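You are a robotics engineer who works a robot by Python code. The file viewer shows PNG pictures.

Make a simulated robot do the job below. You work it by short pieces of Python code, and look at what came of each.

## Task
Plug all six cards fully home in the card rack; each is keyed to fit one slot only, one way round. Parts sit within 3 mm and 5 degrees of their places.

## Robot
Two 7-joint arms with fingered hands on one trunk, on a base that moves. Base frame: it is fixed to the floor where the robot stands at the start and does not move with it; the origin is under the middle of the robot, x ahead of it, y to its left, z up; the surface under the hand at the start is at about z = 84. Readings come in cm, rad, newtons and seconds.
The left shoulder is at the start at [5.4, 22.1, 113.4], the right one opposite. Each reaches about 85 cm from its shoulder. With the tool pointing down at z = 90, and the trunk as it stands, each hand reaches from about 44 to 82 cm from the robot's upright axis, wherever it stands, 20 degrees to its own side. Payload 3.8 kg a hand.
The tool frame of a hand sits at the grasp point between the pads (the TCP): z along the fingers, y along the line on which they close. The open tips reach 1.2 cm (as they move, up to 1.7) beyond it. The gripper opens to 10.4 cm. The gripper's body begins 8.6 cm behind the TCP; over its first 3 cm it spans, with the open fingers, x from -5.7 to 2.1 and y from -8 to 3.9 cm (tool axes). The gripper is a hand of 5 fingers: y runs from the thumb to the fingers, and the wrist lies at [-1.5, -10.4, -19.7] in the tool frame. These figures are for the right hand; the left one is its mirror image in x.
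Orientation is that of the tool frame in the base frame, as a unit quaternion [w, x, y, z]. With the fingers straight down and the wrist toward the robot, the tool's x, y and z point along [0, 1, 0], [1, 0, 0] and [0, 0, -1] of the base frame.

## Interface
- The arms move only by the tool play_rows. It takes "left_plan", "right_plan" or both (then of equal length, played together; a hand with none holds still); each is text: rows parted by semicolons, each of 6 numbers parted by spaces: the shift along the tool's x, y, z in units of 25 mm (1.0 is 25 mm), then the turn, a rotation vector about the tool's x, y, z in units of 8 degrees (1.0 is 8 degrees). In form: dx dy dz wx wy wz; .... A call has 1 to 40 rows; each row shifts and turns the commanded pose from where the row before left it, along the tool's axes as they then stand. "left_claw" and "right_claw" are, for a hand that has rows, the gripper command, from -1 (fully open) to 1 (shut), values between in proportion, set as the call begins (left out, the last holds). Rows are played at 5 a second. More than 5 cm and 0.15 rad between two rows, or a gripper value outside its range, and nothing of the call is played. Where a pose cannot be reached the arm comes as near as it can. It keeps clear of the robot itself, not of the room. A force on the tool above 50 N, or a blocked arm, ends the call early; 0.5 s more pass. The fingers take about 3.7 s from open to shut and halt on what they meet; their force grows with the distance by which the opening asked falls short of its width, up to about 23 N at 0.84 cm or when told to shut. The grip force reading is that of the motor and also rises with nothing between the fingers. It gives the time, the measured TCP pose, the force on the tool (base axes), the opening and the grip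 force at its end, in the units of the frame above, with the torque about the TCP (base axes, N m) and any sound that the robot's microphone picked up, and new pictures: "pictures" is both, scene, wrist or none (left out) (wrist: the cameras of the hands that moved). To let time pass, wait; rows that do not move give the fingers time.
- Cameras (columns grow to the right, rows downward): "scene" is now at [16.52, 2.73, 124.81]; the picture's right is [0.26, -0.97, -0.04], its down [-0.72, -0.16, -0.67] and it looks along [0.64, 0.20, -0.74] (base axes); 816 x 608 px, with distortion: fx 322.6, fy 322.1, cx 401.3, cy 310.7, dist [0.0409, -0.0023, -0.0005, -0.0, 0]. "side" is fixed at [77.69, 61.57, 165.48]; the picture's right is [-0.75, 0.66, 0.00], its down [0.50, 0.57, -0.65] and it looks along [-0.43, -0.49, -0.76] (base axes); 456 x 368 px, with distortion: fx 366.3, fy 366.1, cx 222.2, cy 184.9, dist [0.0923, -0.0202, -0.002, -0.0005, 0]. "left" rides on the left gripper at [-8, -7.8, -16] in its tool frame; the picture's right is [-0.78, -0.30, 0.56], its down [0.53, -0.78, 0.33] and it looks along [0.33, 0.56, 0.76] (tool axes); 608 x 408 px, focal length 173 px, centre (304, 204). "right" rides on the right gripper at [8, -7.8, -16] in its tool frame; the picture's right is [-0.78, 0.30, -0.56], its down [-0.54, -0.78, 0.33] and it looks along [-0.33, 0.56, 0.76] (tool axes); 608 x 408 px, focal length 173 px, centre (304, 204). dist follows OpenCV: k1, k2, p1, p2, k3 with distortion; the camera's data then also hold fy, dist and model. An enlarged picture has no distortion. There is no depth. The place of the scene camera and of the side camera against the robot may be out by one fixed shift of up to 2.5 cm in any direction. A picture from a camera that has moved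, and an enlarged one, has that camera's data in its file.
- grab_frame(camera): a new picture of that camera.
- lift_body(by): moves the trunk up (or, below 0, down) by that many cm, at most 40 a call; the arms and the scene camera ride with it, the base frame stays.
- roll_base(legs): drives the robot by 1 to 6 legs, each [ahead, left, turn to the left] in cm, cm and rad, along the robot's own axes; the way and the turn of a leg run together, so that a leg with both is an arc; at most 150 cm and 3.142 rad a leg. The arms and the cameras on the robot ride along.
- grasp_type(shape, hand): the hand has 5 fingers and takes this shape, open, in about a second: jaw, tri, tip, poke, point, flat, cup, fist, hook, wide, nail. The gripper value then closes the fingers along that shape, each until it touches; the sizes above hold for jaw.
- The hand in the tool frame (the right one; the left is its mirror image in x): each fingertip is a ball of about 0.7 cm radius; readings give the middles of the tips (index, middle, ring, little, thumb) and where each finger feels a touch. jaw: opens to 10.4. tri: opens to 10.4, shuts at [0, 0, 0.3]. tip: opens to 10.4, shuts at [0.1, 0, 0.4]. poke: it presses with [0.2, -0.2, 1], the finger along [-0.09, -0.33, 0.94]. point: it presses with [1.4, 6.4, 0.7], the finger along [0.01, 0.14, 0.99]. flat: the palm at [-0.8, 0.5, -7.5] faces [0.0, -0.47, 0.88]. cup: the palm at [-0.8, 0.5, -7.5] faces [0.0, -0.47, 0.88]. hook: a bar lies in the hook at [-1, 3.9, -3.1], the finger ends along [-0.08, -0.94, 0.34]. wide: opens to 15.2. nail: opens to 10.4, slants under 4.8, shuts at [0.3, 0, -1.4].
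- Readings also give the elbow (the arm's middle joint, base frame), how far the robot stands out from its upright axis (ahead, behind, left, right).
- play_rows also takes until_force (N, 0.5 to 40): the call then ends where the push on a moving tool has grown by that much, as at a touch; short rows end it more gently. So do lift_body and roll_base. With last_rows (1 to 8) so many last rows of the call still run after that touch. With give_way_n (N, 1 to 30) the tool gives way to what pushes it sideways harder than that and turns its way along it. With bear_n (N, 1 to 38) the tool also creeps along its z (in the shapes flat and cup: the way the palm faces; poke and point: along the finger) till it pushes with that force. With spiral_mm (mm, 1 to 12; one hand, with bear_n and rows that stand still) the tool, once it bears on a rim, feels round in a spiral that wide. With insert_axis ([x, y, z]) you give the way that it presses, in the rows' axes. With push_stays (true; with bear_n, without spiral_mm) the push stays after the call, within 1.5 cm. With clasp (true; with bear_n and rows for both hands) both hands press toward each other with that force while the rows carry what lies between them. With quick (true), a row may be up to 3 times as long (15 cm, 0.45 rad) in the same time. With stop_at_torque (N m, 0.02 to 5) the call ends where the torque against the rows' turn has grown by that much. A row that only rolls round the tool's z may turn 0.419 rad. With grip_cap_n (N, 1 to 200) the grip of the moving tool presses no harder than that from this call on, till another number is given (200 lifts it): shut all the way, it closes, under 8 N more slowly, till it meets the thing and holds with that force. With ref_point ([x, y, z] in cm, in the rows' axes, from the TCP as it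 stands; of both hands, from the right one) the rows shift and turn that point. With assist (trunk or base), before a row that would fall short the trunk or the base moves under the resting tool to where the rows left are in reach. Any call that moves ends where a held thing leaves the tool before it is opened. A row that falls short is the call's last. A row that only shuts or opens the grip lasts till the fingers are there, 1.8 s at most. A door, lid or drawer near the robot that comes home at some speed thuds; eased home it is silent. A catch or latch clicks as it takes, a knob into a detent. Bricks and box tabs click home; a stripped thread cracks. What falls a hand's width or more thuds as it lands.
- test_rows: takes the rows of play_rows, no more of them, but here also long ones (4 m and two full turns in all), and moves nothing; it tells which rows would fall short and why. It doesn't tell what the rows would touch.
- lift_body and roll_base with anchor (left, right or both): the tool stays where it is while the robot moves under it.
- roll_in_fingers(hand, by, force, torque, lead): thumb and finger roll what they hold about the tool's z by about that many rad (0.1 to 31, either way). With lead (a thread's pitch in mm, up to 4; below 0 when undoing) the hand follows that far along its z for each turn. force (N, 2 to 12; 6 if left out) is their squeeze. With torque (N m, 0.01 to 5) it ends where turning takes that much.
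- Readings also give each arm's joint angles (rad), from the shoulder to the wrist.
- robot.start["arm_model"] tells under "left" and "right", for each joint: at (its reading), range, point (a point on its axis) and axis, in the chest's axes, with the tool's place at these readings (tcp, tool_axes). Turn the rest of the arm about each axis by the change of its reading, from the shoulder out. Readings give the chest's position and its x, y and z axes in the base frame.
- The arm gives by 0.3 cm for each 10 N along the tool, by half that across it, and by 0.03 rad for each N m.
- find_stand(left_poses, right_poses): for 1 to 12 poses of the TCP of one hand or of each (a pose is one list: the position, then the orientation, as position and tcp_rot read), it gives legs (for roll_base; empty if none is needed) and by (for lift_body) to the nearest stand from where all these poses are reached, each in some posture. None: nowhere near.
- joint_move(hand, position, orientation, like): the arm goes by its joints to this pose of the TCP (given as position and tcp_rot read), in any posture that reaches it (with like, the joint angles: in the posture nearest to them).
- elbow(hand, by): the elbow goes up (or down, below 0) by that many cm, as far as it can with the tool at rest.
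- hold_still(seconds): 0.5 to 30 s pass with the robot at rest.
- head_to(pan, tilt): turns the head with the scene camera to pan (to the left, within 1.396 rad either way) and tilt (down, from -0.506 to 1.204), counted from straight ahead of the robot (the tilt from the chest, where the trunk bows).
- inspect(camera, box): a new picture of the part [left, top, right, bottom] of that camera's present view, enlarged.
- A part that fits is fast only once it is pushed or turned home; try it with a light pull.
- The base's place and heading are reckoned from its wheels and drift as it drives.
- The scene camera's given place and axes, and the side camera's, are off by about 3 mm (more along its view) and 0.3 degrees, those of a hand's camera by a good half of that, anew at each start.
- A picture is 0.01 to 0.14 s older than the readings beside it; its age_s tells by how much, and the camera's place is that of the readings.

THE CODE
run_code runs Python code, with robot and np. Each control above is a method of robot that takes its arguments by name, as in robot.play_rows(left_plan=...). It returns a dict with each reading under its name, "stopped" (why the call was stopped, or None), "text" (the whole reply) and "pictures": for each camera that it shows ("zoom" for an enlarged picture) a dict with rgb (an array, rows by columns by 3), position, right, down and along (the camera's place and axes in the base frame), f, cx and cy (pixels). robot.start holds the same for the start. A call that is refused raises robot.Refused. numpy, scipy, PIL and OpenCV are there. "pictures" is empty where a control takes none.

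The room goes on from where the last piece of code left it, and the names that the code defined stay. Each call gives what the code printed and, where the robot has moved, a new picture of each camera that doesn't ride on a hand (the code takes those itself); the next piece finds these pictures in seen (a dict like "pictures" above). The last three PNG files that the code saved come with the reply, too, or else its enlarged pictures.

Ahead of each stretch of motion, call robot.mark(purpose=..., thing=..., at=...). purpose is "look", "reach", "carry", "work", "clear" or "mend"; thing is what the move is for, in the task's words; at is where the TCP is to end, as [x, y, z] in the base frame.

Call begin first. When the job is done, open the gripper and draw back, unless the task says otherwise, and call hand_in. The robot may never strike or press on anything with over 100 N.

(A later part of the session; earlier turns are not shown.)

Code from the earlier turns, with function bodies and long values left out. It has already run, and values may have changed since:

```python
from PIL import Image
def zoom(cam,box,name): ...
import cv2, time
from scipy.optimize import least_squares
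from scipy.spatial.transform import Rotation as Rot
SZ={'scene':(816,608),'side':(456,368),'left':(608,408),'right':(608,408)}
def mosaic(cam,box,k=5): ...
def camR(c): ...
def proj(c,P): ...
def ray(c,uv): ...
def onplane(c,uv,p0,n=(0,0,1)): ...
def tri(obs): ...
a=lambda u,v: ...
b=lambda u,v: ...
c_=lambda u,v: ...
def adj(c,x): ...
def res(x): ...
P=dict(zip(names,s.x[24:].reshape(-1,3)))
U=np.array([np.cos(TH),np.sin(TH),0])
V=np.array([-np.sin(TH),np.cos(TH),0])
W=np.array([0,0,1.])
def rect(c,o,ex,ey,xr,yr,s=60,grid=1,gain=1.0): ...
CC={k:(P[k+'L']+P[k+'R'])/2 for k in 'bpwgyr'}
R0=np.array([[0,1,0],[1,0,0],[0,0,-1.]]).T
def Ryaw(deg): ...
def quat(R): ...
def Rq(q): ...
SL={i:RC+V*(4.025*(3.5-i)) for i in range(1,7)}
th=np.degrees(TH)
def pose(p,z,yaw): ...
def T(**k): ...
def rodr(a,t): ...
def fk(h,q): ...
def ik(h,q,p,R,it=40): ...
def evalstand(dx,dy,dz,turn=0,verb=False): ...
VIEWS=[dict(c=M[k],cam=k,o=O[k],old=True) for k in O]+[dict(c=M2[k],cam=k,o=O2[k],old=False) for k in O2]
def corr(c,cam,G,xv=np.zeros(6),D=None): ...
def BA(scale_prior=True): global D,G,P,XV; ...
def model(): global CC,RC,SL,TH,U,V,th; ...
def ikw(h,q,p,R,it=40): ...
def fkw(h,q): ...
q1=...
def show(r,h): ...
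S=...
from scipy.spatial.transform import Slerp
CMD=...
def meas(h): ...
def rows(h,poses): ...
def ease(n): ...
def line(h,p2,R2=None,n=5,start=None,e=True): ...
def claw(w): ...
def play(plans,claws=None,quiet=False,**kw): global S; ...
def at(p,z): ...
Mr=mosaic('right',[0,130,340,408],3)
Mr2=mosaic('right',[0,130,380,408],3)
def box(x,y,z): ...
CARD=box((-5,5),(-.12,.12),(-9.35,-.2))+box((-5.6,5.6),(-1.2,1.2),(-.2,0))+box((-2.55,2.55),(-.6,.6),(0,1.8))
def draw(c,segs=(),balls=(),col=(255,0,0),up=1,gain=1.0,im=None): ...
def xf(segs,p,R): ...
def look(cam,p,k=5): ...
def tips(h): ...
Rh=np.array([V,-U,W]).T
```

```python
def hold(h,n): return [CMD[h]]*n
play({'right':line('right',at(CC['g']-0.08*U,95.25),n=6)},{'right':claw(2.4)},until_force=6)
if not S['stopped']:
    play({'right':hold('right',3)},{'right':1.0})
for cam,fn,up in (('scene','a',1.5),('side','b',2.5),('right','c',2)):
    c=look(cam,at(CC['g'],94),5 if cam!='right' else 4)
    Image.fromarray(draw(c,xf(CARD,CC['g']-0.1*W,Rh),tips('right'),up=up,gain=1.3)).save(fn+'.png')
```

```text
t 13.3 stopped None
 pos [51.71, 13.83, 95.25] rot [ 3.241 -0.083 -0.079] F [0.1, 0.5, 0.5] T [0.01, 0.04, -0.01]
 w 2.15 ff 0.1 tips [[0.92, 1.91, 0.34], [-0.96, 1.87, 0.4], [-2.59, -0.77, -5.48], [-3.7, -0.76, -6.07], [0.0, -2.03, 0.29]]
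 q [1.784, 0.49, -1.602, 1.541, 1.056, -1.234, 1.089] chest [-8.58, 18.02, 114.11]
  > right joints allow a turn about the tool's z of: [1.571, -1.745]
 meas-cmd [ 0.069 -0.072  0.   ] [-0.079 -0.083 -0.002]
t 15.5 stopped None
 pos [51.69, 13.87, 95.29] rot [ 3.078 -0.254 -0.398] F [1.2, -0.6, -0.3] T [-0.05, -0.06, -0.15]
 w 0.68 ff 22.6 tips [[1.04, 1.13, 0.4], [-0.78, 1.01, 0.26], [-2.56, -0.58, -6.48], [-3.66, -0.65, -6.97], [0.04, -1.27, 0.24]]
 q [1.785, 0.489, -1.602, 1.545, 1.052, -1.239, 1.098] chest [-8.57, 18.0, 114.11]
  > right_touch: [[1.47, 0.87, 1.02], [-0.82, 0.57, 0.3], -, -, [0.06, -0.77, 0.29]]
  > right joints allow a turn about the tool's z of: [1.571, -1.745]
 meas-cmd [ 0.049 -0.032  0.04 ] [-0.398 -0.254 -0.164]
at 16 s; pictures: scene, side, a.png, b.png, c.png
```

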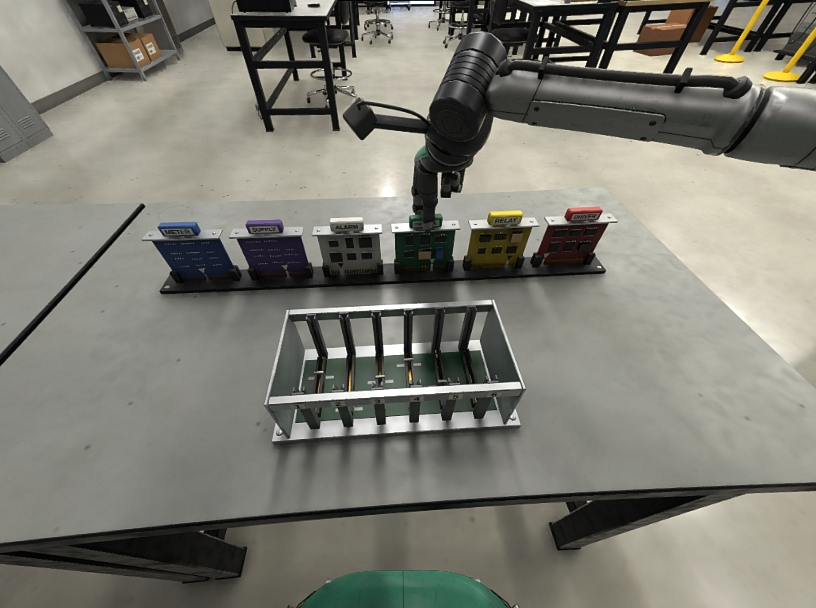

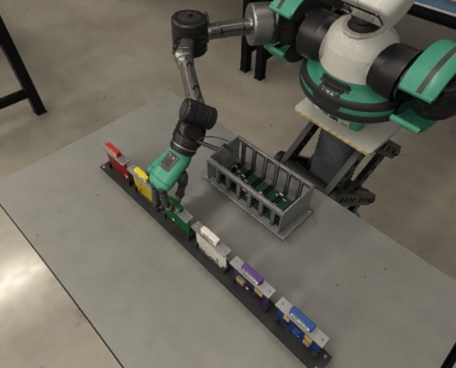

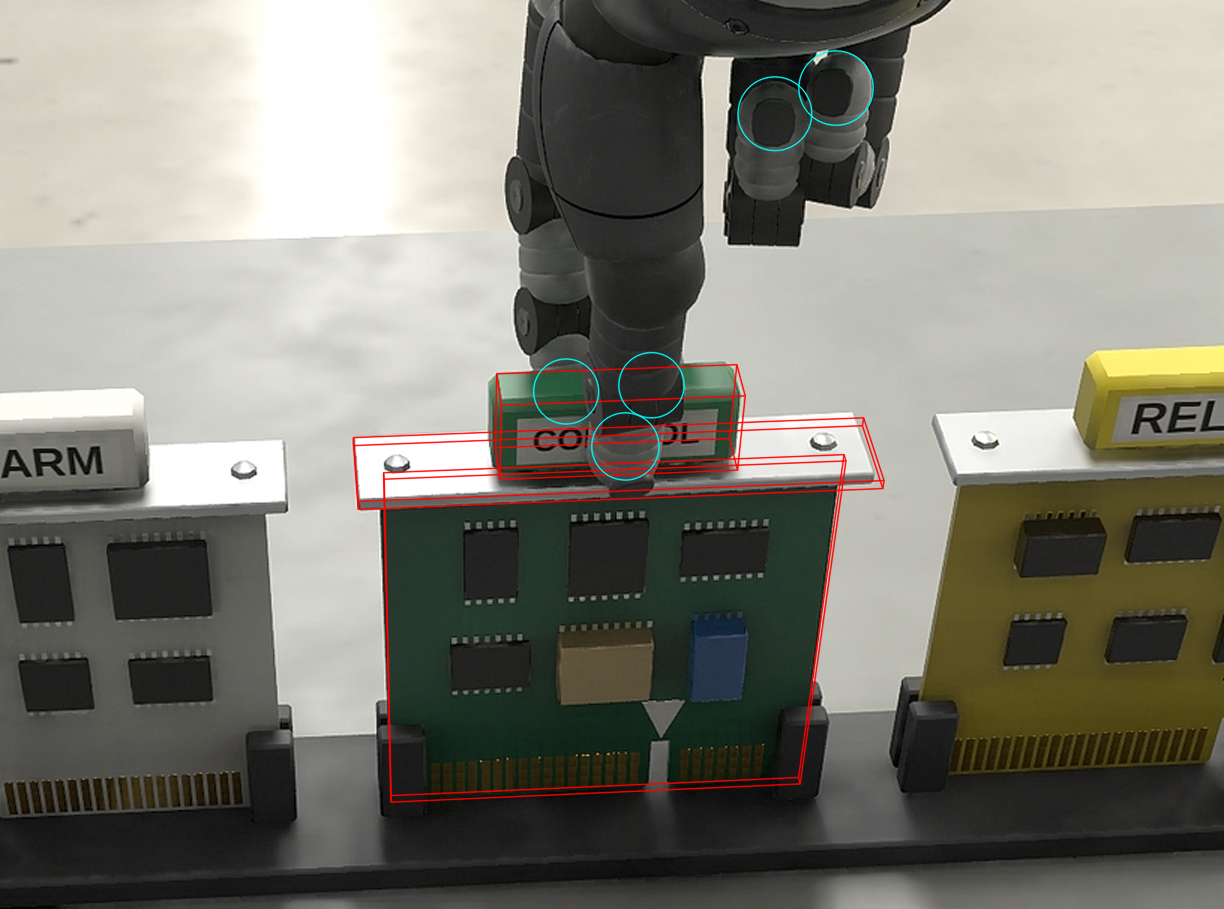

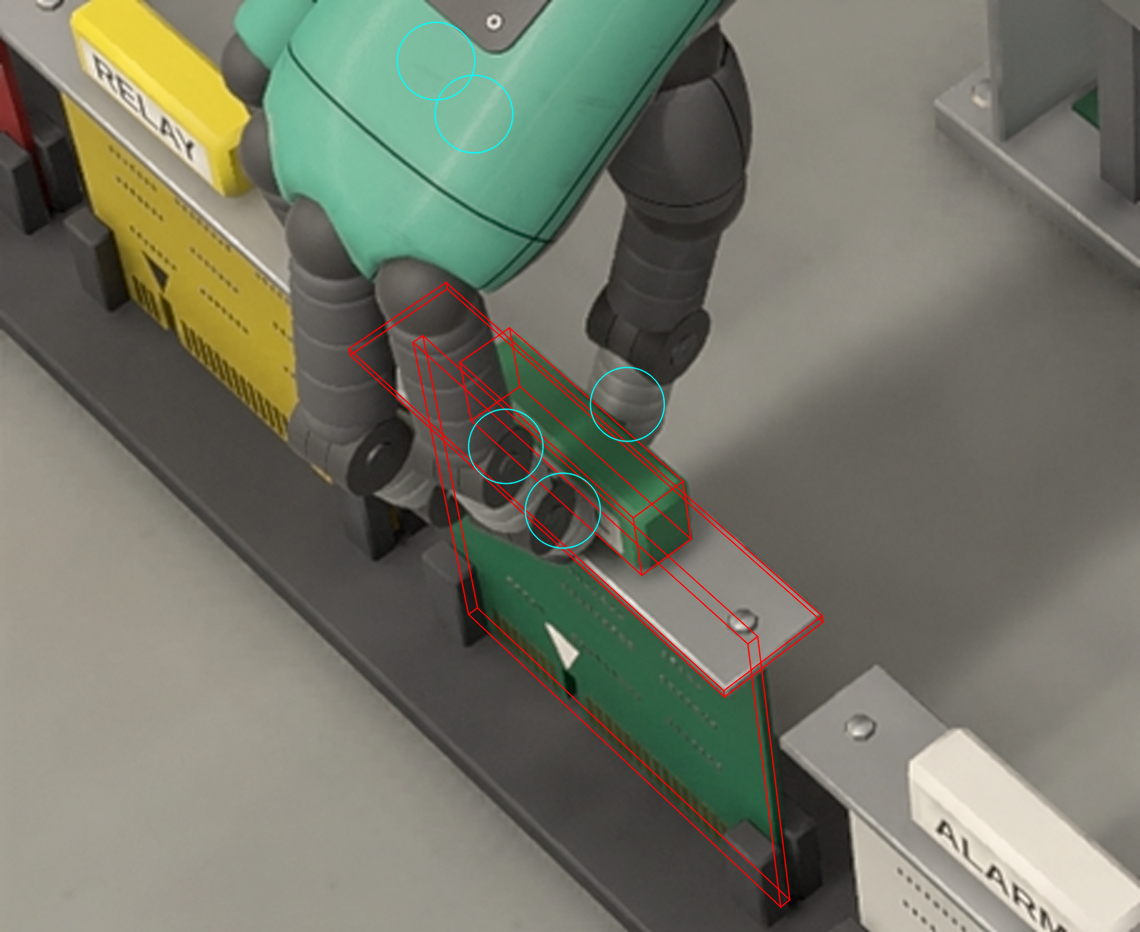

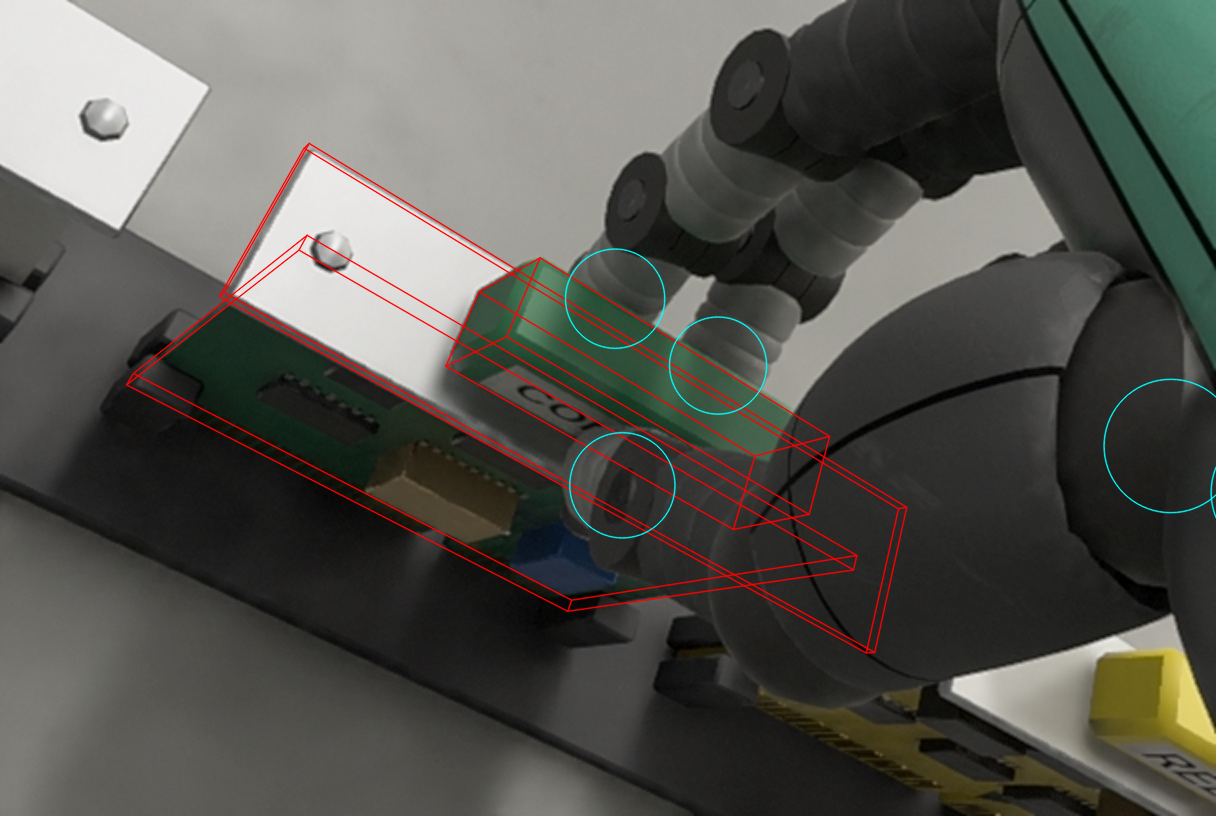

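```python
def trap(t,a=0.3):
    t=np.clip(t,0,1);v=1/(1-a)
    return np.where(t<a,v*t*t/(2*a),np.where(t>1-a,1-v*(1-t)**2/(2*a),v*(t-a/2)))
def arc(h,p2,R2,n,zt,up=(0,0.5),xy=(0.2,1),rot=(0.28,1),down=(0.7,1),start=None):
    p,R=start or CMD[h];sl=Slerp([0,1],Rot.from_matrix([R,R2]));out=[]
    f=lambda t,w:float(trap((t-w[0])/(w[1]-w[0])))
    for t in np.arange(1,n+1)/n:
        q=p+(p2-p)*f(t,xy);q[2]=p[2]+(zt-p[2])*f(t,up)+(p2[2]-zt)*f(t,down)
        out.append((q,sl(min(1,f(t,rot))).as_matrix()))
    return out
def test(plans): 
    r=robot.test_rows(**{h+'_plan':rows(h,ps) for h,ps in plans.items()});print(r['text']);return r
ps=arc('right',at(SL[1],105.5),Ryaw(th+90),23,106.5)
for p,R in ps[::2]: print(p,np.degrees(Rot.from_matrix(R@R0.T).as_rotvec()[2]))
r=test({'right':ps});print(r.keys())
```

```text
[51.641 13.902 95.453] 3.24272369633893
[51.641 13.902 97.073] 3.24272369633893
[51.614 13.919 99.827] 3.24272369633893
[ 50.676  14.507 102.622] 3.487770255185119
[ 48.398  15.934 105.234] 8.363696681206052
[ 44.91   18.12  106.449] 19.49081083289489
[ 41.212  20.437 106.5  ] 34.888686429258186
[ 37.514  22.755 106.5  ] 50.41663673981719
[ 33.816  25.072 106.459] 65.94458705037621
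[ 30.505  27.147 106.114] 80.74034824500319
[ 28.495  28.406 105.7  ] 90.117129833505
[ 27.825  28.826 105.5  ] 93.24272369633893
every row is in reach
right fingertips at the last pose, as now bent (base frame): [[26.7, 29.9, 105.1], [28.6, 29.9, 105.2], [30.4, 28.4, 112.0], [31.6, 28.5, 112.5], [27.8, 27.5, 105.2]]
dict_keys(['stopped', 'text', 'every row is in reach', 'right fingertips at the last pose, as now bent (base frame)', 'pictures'])
at 16 s; pictures: scene, side
```

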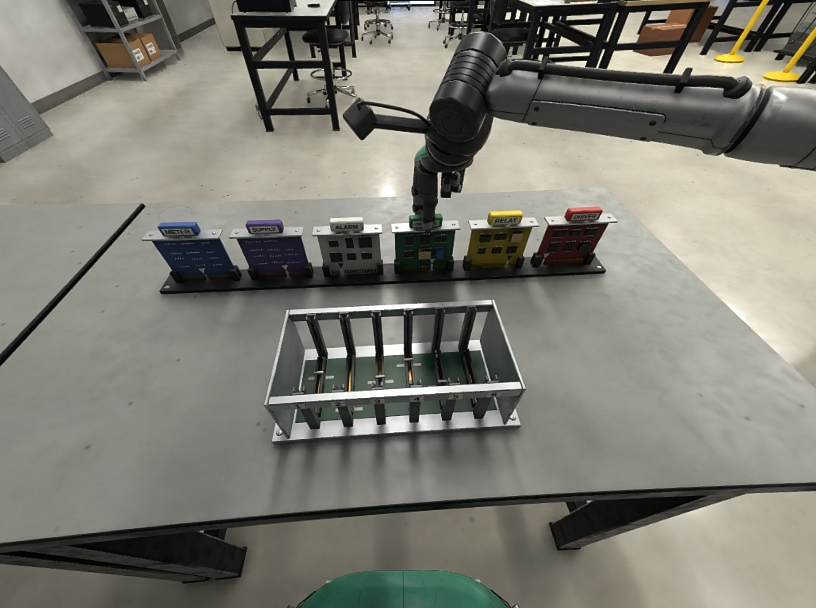

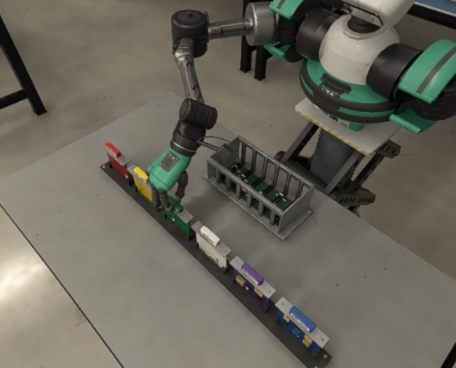

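```python
robot.mark(purpose='carry',thing='CONTROL card',at=[float(SL[1][0]),float(SL[1][1]),95.8])
ps=arc('right',at(SL[1],105.6),Ryaw(th+90),23,106.5,xy=(0.25,1))
play({'right':ps})
CARD=box((-5,5),(-.12,.12),(-9.35,-.2))+box((-5.52,5.52),(-1.2,1.2),(-.2,0))+box((-2.55,2.55),(-.6,.6),(0,1.8))
Ft=np.diag([1.,-1,-1])
def nomcard(h):
    p,R=meas(h);return p+R@[0,0,1.38],R@Ft
LK={}
for cam,fn,up,k in (('scene','a',1.5,3),('side','b',2.5,4),('left','c',2,3),('right','d',2,2.5)):
    LK[cam]=c=look(cam,at(SL[1],98),k)
    Image.fromarray(draw(c,xf(CARD,*nomcard('right')),up=up,gain=1.3)).save(fn+'.png')
```

```text
t 21.2 stopped None
 pos [27.93, 28.78, 105.47] rot [93.093  0.003  0.115] F [-0.4, 0.1, -0.5] T [0.02, -0.03, 0.04]
 w 0.65 ff 23.7 tips [[0.9, 1.03, 0.43], [-0.78, 1.02, 0.37], [-2.5, -0.5, -6.63], [-3.76, -0.43, -7.13], [-0.07, -1.26, 0.3]]
 q [1.765, 0.38, -1.271, 1.817, 1.794, -1.227, -0.173] chest [-8.59, 18.02, 114.13]
  > right_touch: [[0.93, 0.61, 0.62], [-0.8, 0.6, 0.22], -, -, [-0.03, -0.81, 0.29]]
  > right joints allow a turn about the tool's z of: [3.491, -2.269]
 meas-cmd [ 0.105 -0.046 -0.13 ] [ 0.115  0.003 -0.15 ]
at 21 s; pictures: scene, side, b.png, c.png, d.png
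```

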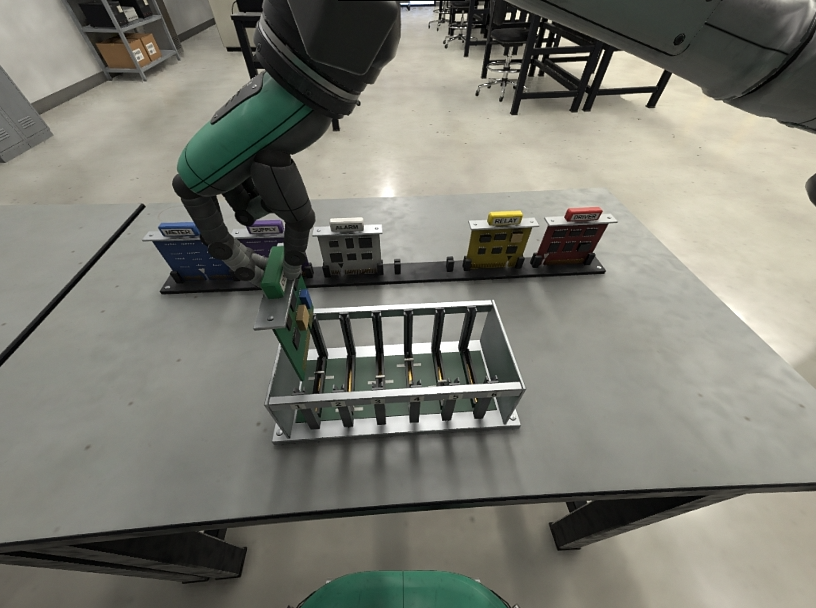

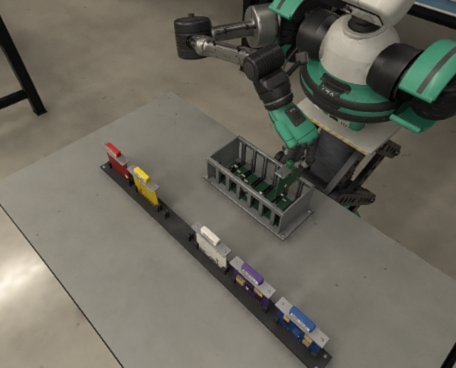

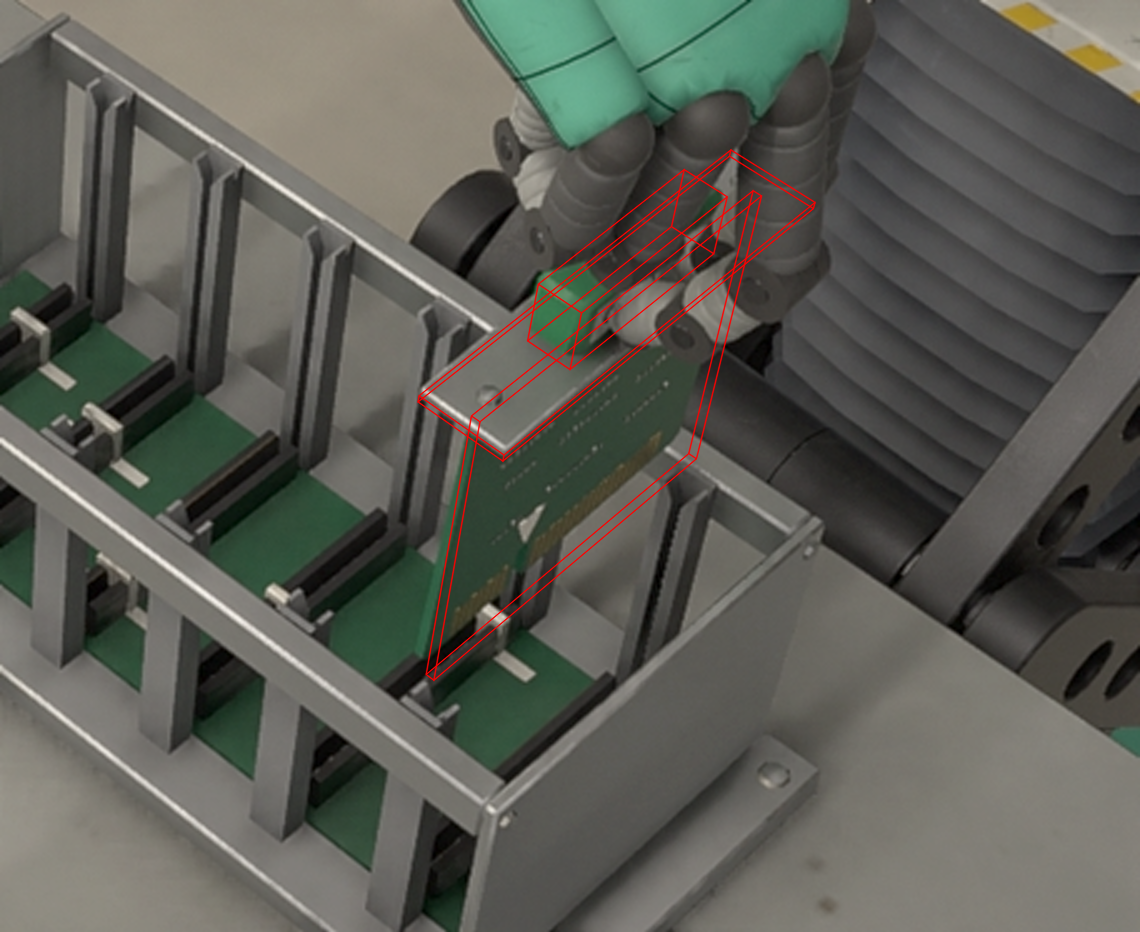

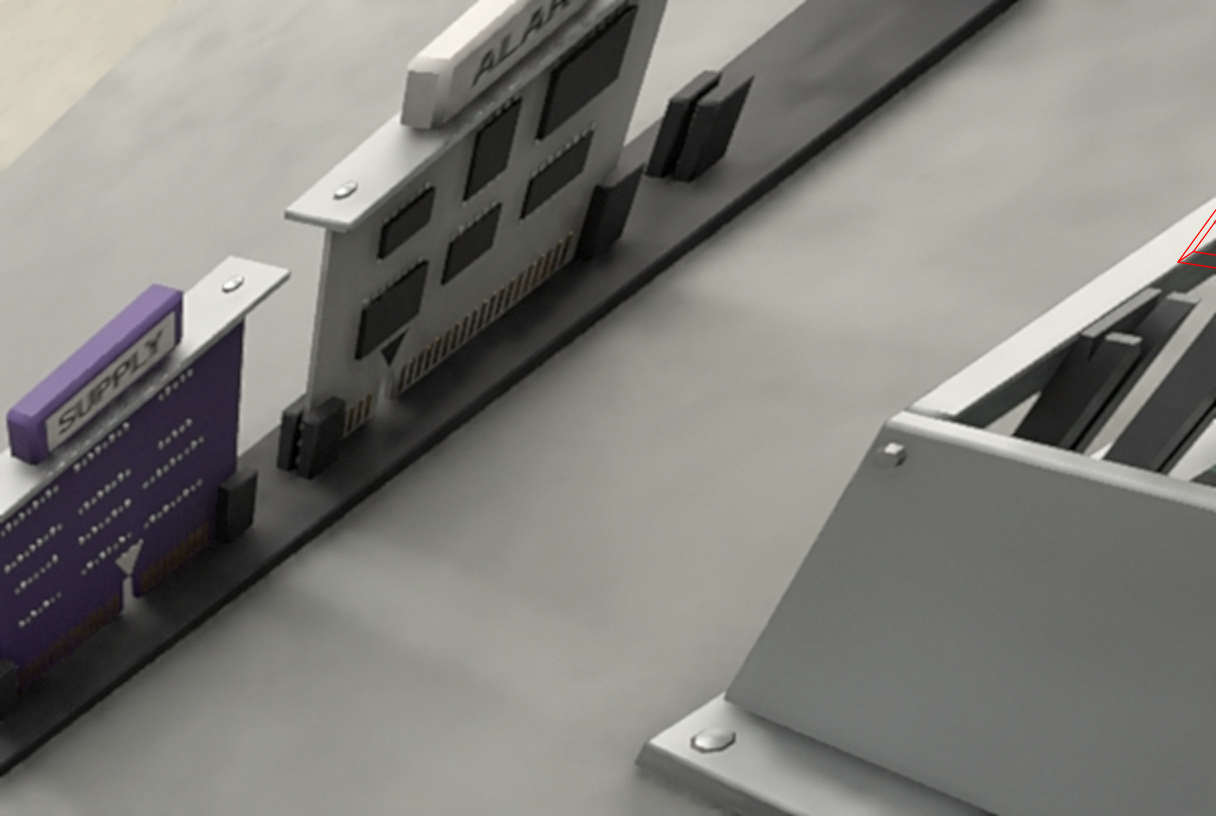

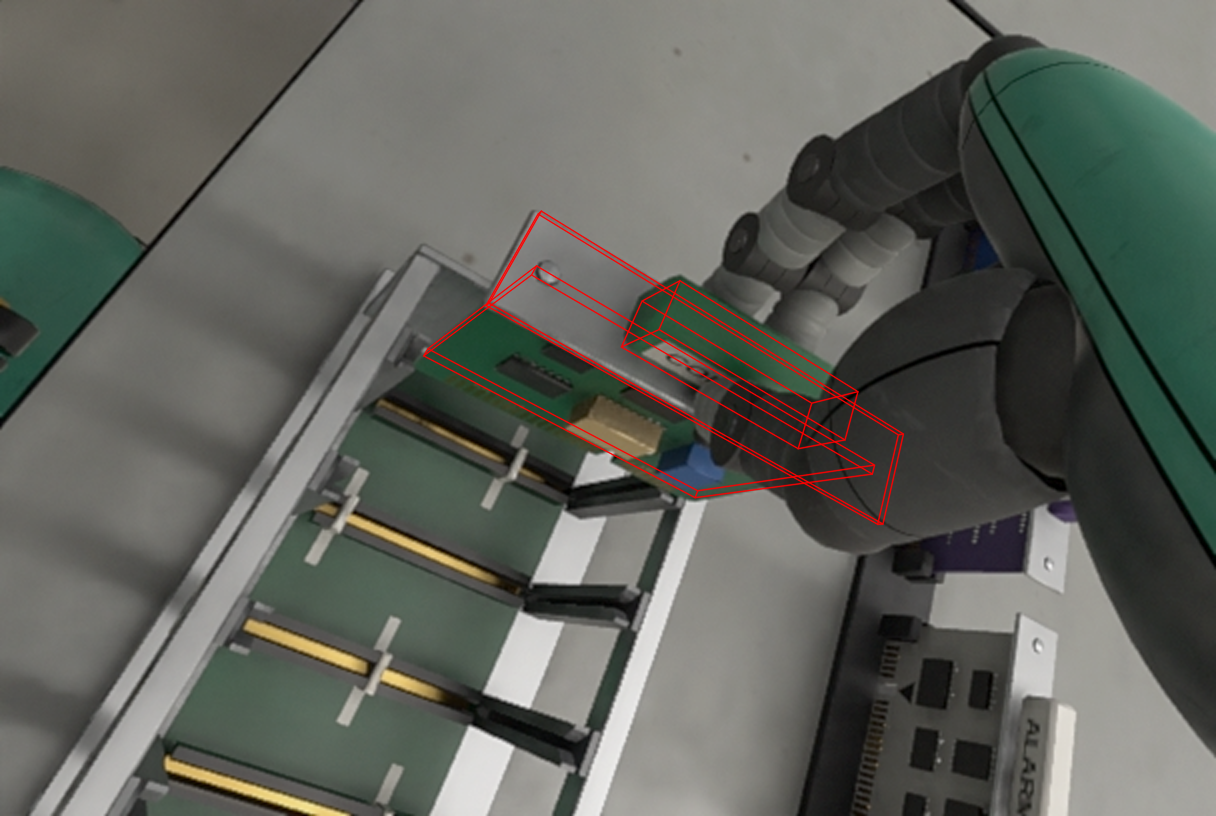

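View /workdir/runs/start0/a.png

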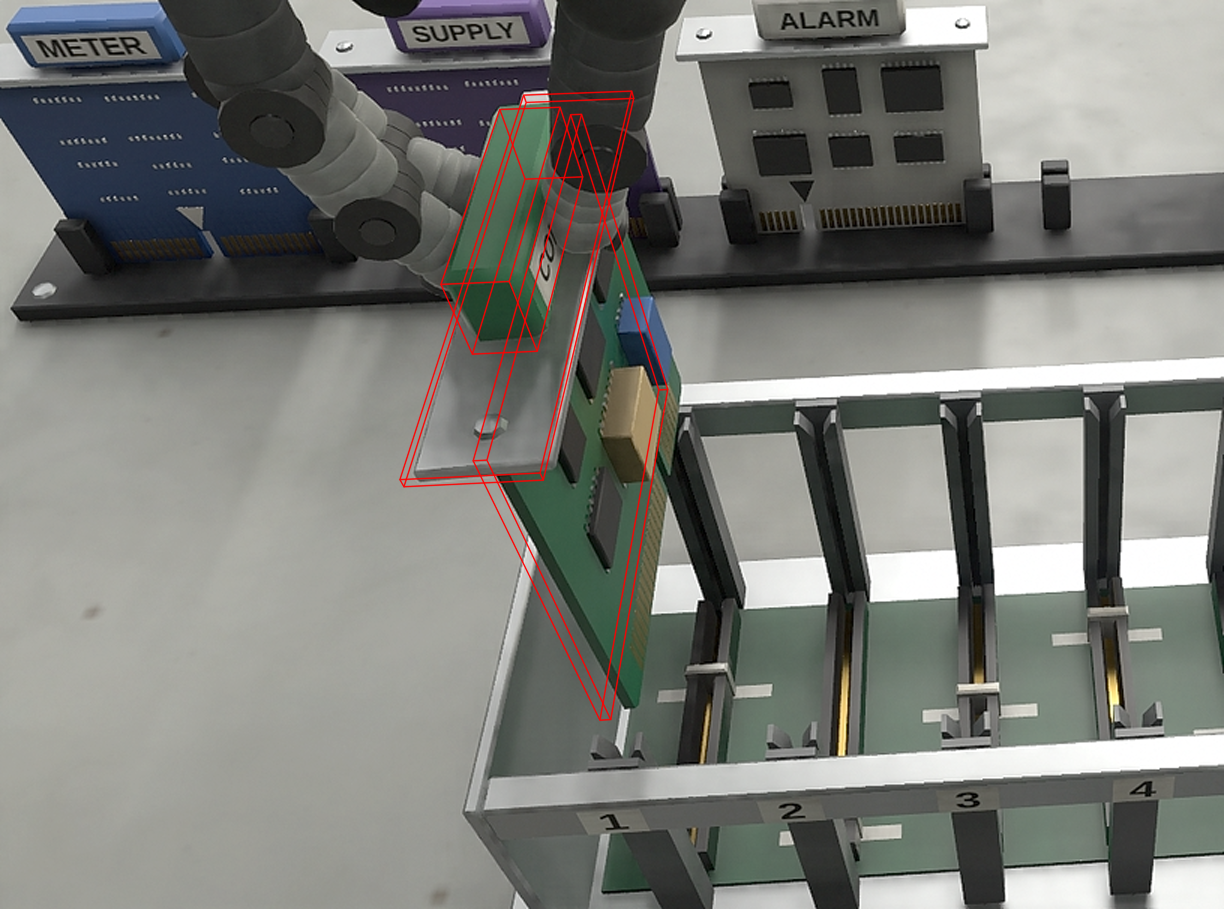

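```python
UP={'scene':1.5,'side':2.5,'left':2,'right':2}
def fitcard(h,obs,wobs,init=None):
    p0,R0_=init or nomcard(h);ks=list(obs)
    def res(x,verb=False):
        p=p0+x[:3];R=Rot.from_rotvec(x[3:6]).as_matrix()@R0_;r=list(x[:3]/0.5)+list(x[3:6]/0.1)
        for i,k in enumerate(ks):
            xv=x[6+6*i:12+6*i];c=adj(LK[k],xv);f=lambda P_:(proj(c,P_)+0.5)*UP[k]-0.5
            e=[f(p+R@np.array(m))-uv for m,uv in obs[k]]
            e2=[f(P[n])-uv for n,uv in wobs.get(k,{}).items()]
            if verb: print(k,np.round(e,1).tolist(),'|',np.round(e2,1).tolist(),xv[:3],np.degrees(xv[3:]))
            r+=list(np.ravel(e)/2)+list(np.ravel(e2)/1.2)
            sp=0.02 if k=='side' else 0.08
            r+=list(xv[:3]/sp)+list(xv[3:]/np.radians(sp))
        return np.array(r)
    s=least_squares(res,np.zeros(6+6*len(ks)));res(s.x,True)
    p=p0+s.x[:3];R=Rot.from_rotvec(s.x[3:6]).as_matrix()@R0_
    pt,Rt=meas(h)
    print('in hand',Rt.T@(p-pt),np.degrees(Rot.from_matrix(Rt.T@R@Ft).as_rotvec()))
    return p,R
def rel(p,R,i):
    B=np.array([U,V,W])
    for m in ((0,0,0),(5,0,-9.35),(-5,0,-9.35)): print('  ',m,B@(p+R@np.array(m)-SL[i]))
pc,Rc=fitcard('right',{'scene':[((4.6,0,.1),(490,426)),((5,0,-9.35),(629,707)),((-5,.12,-9.35),(681,383)),((5.52,-1.2,0),(414,471)),((5.52,1.2,0),(553,464))],
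 'side':[((-4.6,0,.1),(489,396)),((-5,0,-9.35),(421,654)),((-1.5,-.12,-7.85),(525,544)),((-5.52,-1.2,0),(505,449))],
 'right':[((4.6,0,.1),(548,272)),((5,.12,-9.35),(416,369))]},
 {'scene':dict(wL=(704,34),wR=(963,24),pL=(344,46),hNL=(43,290),k1=(707,669),k3=(978,688),k4=(1107,611),spA=(93,612)),
  'side':dict(NL=(774,775),k6=(29,319),k5=(101,416),spB=(827,904)),
  'right':dict(k1=(517,464),k2=(345,516),k3=(379,674),wL=(1038,645),pR=(1049,563))})
rel(pc,Rc,1)
```

```text
scene [[0.2, -2.2], [2.2, 5.4], [-0.9, -0.9], [-1.6, 3.1], [-0.8, -2.5]] | [[-0.4, 0.7], [-0.5, 0.2], [0.8, 1.1], [0.9, -0.4], [-0.4, -1.3], [-0.1, -1.5], [1.2, 0.1], [-1.1, -0.3]] [0.024 0.049 0.038] [-0.043  0.002  0.007]
side [[0.6, -4.7], [-3.2, 7.4], [-0.9, -0.1], [0.6, -1.6]] | [[-0.1, -0.8], [0.6, 0.6], [0.7, 0.3], [0.0, 0.2]] [ 0.003  0.003 -0.003] [ 0.012 -0.008 -0.002]
right [[3.1, 1.9], [-2.8, -2.1]] | [[0.3, 0.5], [0.5, -1.6], [0.3, 1.1], [-0.6, 0.3], [-0.8, 1.0]] [ 0.154 -0.067 -0.036] [-0.04   0.013 -0.098]
in hand [-0.017 -0.111  1.139] [ 2.268 -0.107 -1.39 ]
   (0, 0, 0) [  0.119  -0.161 104.331]
   (5, 0, -9.35) [-4.858 -0.621 94.98 ]
   (-5, 0, -9.35) [ 5.14  -0.404 94.995]
at 21 s; pictures: none, as the robot has not moved
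```

```python
def target(h,pc,Rc,i,z):
    pt,Rt=meas(h)
    Rd=Ryaw(th+(90 if h=='right' else -90))@Ft
    dR=Rd@Rc.T
    return at(SL[i],z)+dR@(pt-pc),dR@Rt
def insert_path(h,pc,Rc,i,zend=95.2):
    p1,R1=target(h,pc,Rc,i,103.5)
    ps=line(h,p1,R1,3,e=False);z=0
    for k in range(34):
        z=min(z+(0.3 if k<5 else 0.48),103.5-zend);ps.append((p1-z*W,R1))
        if z>=103.5-zend:break
    return ps
ps=insert_path('right',pc,Rc,1);print(len(ps),ps[2][0],ps[-1][0])
play({'right':ps},until_force=6)
def looks(h,i,z,card=None,ks=(3,4,2.5)):
    for cam,fn,k in zip(('scene','side',h),'abc',ks):
        LK[cam]=c=look(cam,at(SL[i],z),k)
        Image.fromarray(draw(c,xf(CARD,*card) if card else (),up=UP[cam],gain=1.3)).save(fn+'.png')
looks('right',1,92)
```

```text
23 [ 27.808  28.892 104.642] [27.808 28.892 96.342]
t 25.6 stopped stopped in row 19 (right hand): the force on the tool changed by as much as was asked; the commanded pose now lies on the row's line, as far along as the tool got
 pos [27.76, 28.86, 98.66] rot [91.828  0.264  2.173] F [-1.4, -0.7, -5.3] T [0.01, 0.05, 0.05]
 w 0.69 ff 23.4 tips [[0.9, 1.03, 0.43], [-0.93, 0.97, 0.32], [-2.5, -0.5, -6.63], [-3.76, -0.43, -7.13], [-0.07, -1.26, 0.3]]
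 q [1.627, 0.436, -1.344, 1.902, 1.656, -1.1, -0.168] chest [-8.58, 18.03, 114.12]
  > right_touch: [[0.85, 0.61, 0.46], [-0.92, 0.59, 0.35], -, -, [0.02, -0.82, 0.33]]
  > right joints allow a turn about the tool's z of: [3.142, -2.793]
  > stopped in row 19 (right hand): the force on the tool changed by as much as was asked; the commanded pose now lies on the row's line, as far along as the tool got
 meas-cmd [-0.048 -0.032  2.318] [-0.088  0.057 -0.018]
at 26 s; pictures: scene, side, a.png, b.png, c.png
```

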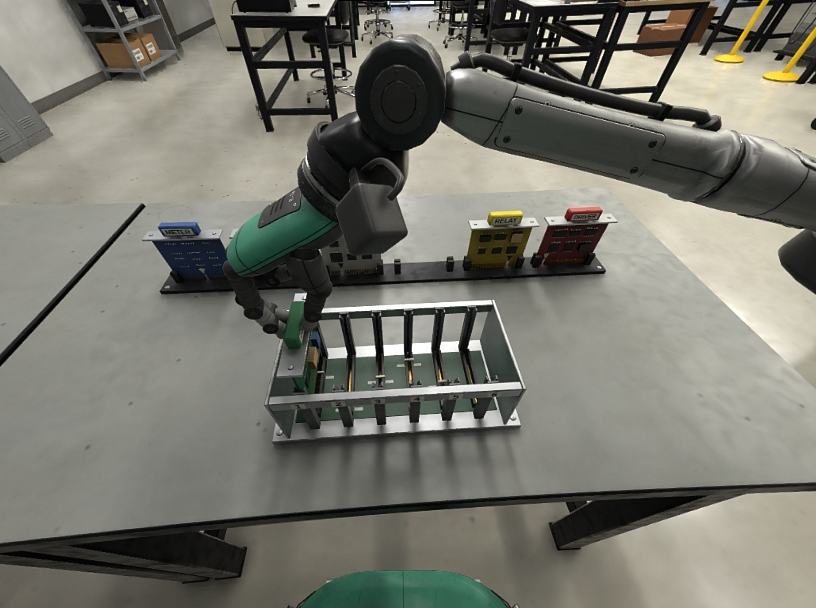

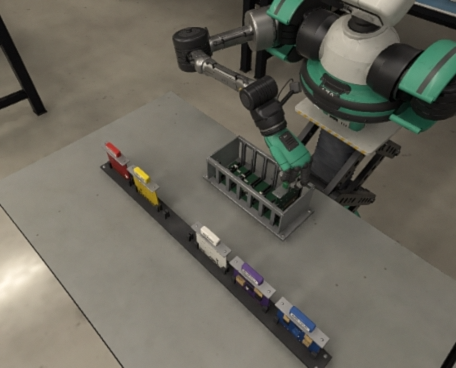

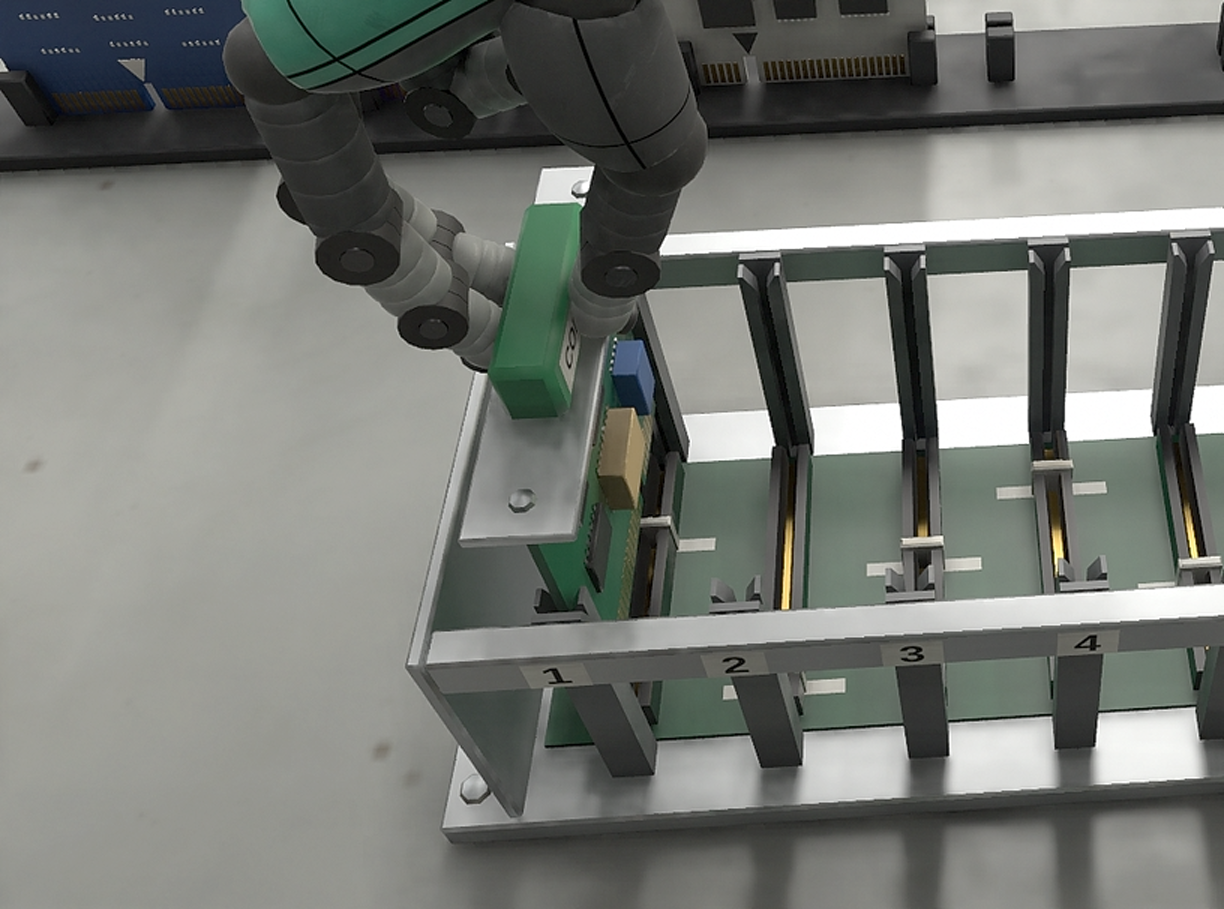

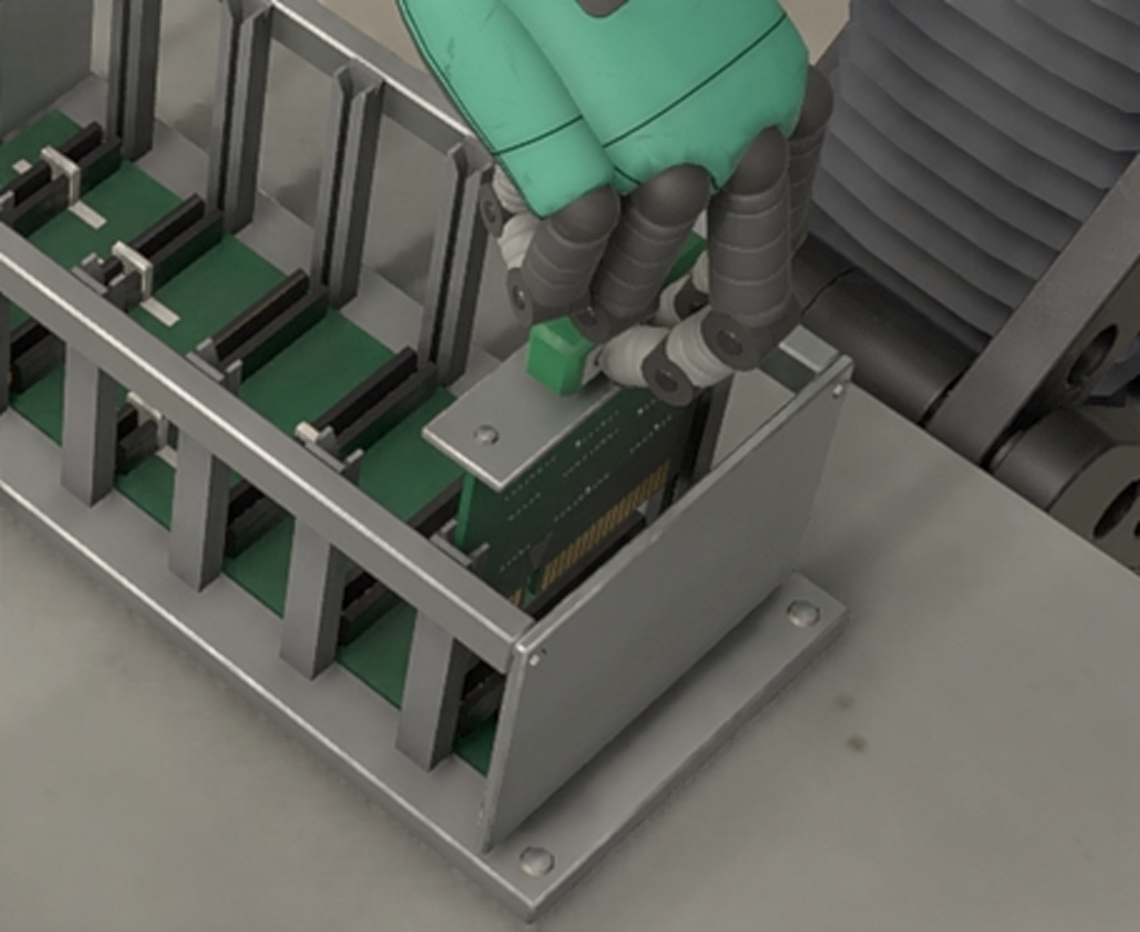

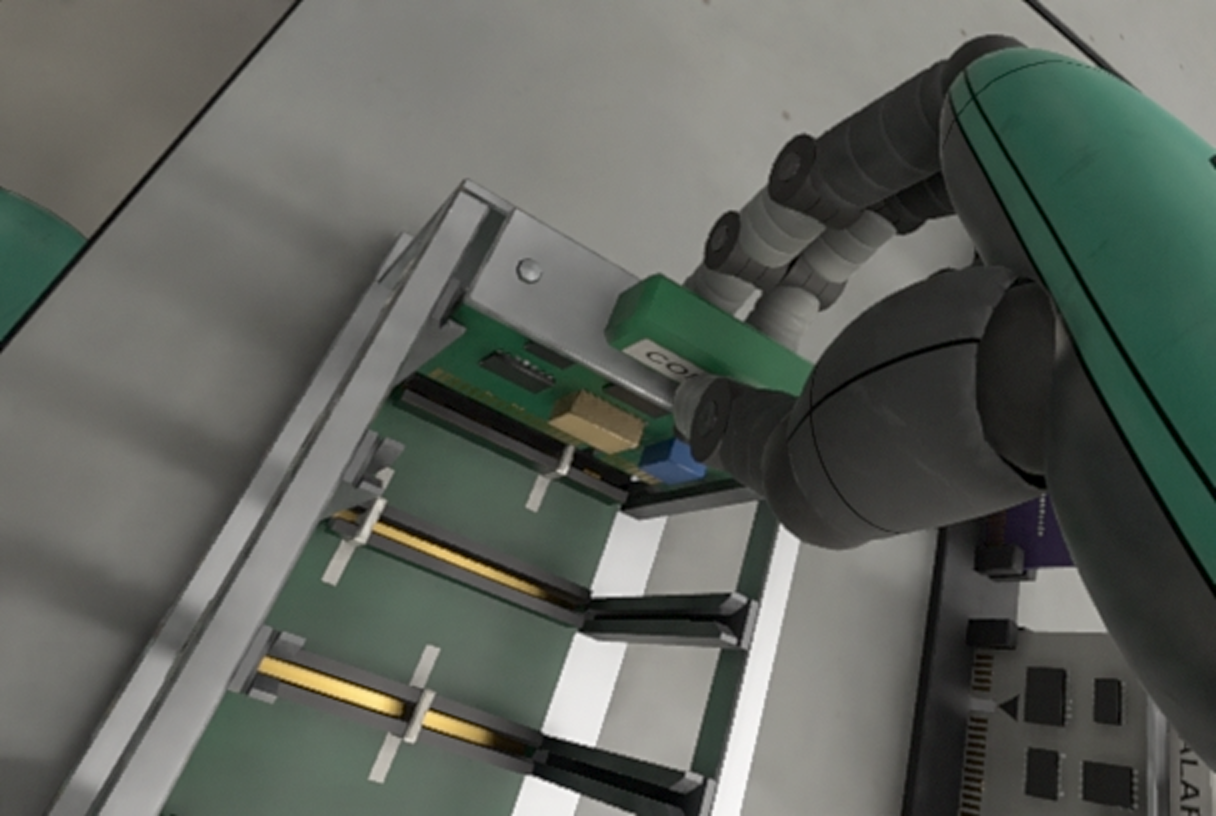

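```python
pc2,Rc2=fitcard('right',{'scene':[((4.6,0,.1),(521,500)),((-4.6,0,.1),(581,189)),((5.52,-1.2,0),(458,541)),((5.52,1.2,0),(577,537)),((-5.52,-1.2,0),(541,169))],
 'side':[((-4.6,0,.1),(486,435)),((-1.5,-.12,-7.85),(538,569)),((-5.52,-1.2,0),(500,485)),((-5.52,1.2,0),(423,431))],
 'right':[((4.6,0,.1),(529,270))]},
 {'scene':dict(k3=(922,541),k4=(1052,464),k5=(1200,563),spA=(34,466),spB=(381,750),NL=(475,790)),
  'side':dict(NL=(803,613),FL=(537,860),k6=(61,158),k5=(132,255),spB=(857,744)),
  'right':dict(k2=(370,522),k3=(421,715))})
rel(pc2,Rc2,1)
print(S['text'])
c=look('scene',at(SL[1],90),6);Image.fromarray(draw(c,up=1.5,gain=1.8)).save('a.png')
c=look('scene',at(SL[3]+5*U,89.5),6);Image.fromarray(draw(c,up=1.5,gain=2.2)).save('b.png')
c=look('right',at(SL[1]+3*U-2*V,89),6);Image.fromarray(draw(c,up=2,gain=2)).save('c.png')
```

```text
scene [[1.6, -0.8], [0.8, 0.7], [-0.4, 1.8], [-1.7, -0.3], [-0.7, -0.1]] | [[-0.1, -0.3], [0.6, 1.0], [-0.2, -0.9], [-0.3, -0.0], [0.1, 0.8], [0.0, -1.3]] [0.026 0.007 0.012] [ 0.003 -0.032  0.015]
side [[0.9, -1.5], [0.5, 0.1], [1.0, 1.7], [-1.9, -1.1]] | [[0.9, 0.2], [-1.0, -0.1], [-0.8, 1.0], [0.2, 0.6], [0.0, -0.8]] [ 0.005  0.    -0.004] [ 0.006 -0.01   0.006]
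right [[1.3, 1.3]] | [[1.2, -2.1], [-0.6, 1.9]] [ 0.192 -0.01   0.079] [ 0.008 -0.072 -0.049]
in hand [-0.057 -0.14   1.364] [ 1.325  0.248 -1.668]
   (0, 0, 0) [-0.013 -0.052 97.292]
   (5, 0, -9.35) [-5.079  0.065 87.978]
   (-5, 0, -9.35) [ 4.921  0.112 87.908]
t: 25.6
left_position: [24.77, 68.37, 108.02]
left_tcp_rot: [0.001, 0.708, 0.707, 0.0]
left_contact_force: [-0.1, -1.0, 0.6]
left_ft_torque: [-0.01, -0.03, -0.01]
left_gripper_width: 10.39
left_finger_force: 0.0
left_shape: jaw
left_fingertips: [[-0.62, 5.74, 0.19], [1.07, 5.9, 0.43], [2.76, 6.04, 0.02], [4.29, 5.77, -1.81], [-0.02, -5.85, 0.17]]
left_joint angles: [1.45, 2.129, -0.976, 2.023, 1.883, -1.178, -0.026]
left_elbow: [-17.06, 66.28, 118.57]
right_position: [27.76, 28.86, 98.66]
right_tcp_rot: [-0.002, -0.016, 1.0, 0.019]
right_contact_force: [-1.4, -0.7, -5.3]
right_ft_torque: [0.01, 0.05, 0.05]
right_gripper_width: 0.69
right_finger_force: 23.4
right_shape: tri
right_fingertips: [[0.9, 1.03, 0.43], [-0.93, 0.97, 0.32], [-2.5, -0.5, -6.63], [-3.76, -0.43, -7.13], [-0.07, -1.26, 0.3]]
right_touch: [[0.85, 0.61, 0.46], [-0.92, 0.59, 0.35], -, -, [0.02, -0.82, 0.33]]
right_joint angles: [1.627, 0.436, -1.344, 1.902, 1.656, -1.1, -0.168]
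right_elbow: [22.79, -13.65, 111.51]
right joints allow a turn about the tool's z of: [3.142, -2.793]
trunk travel left (down, up): [-21.4, 24.3]
robot x, y, heading: [-10.09, 18.35, 0.0]
stands out: [44.0, 39.2, 56.6, 37.9]
chest position: [-8.58, 18.03, 114.12]
chest axes: [[0.9879, -0.0022, -0.1549], [0.0022, 1.0, -0.0002], [0.1549, -0.0001, 0.9879]]
head pan, tilt: [-0.002, 0.682]
stopped in row 19 (right hand): the force on the tool changed by as much as was asked; the commanded pose now lies on the row's line, as far along as the tool got
at 26 s; pictures: a.png, b.png, c.png
```

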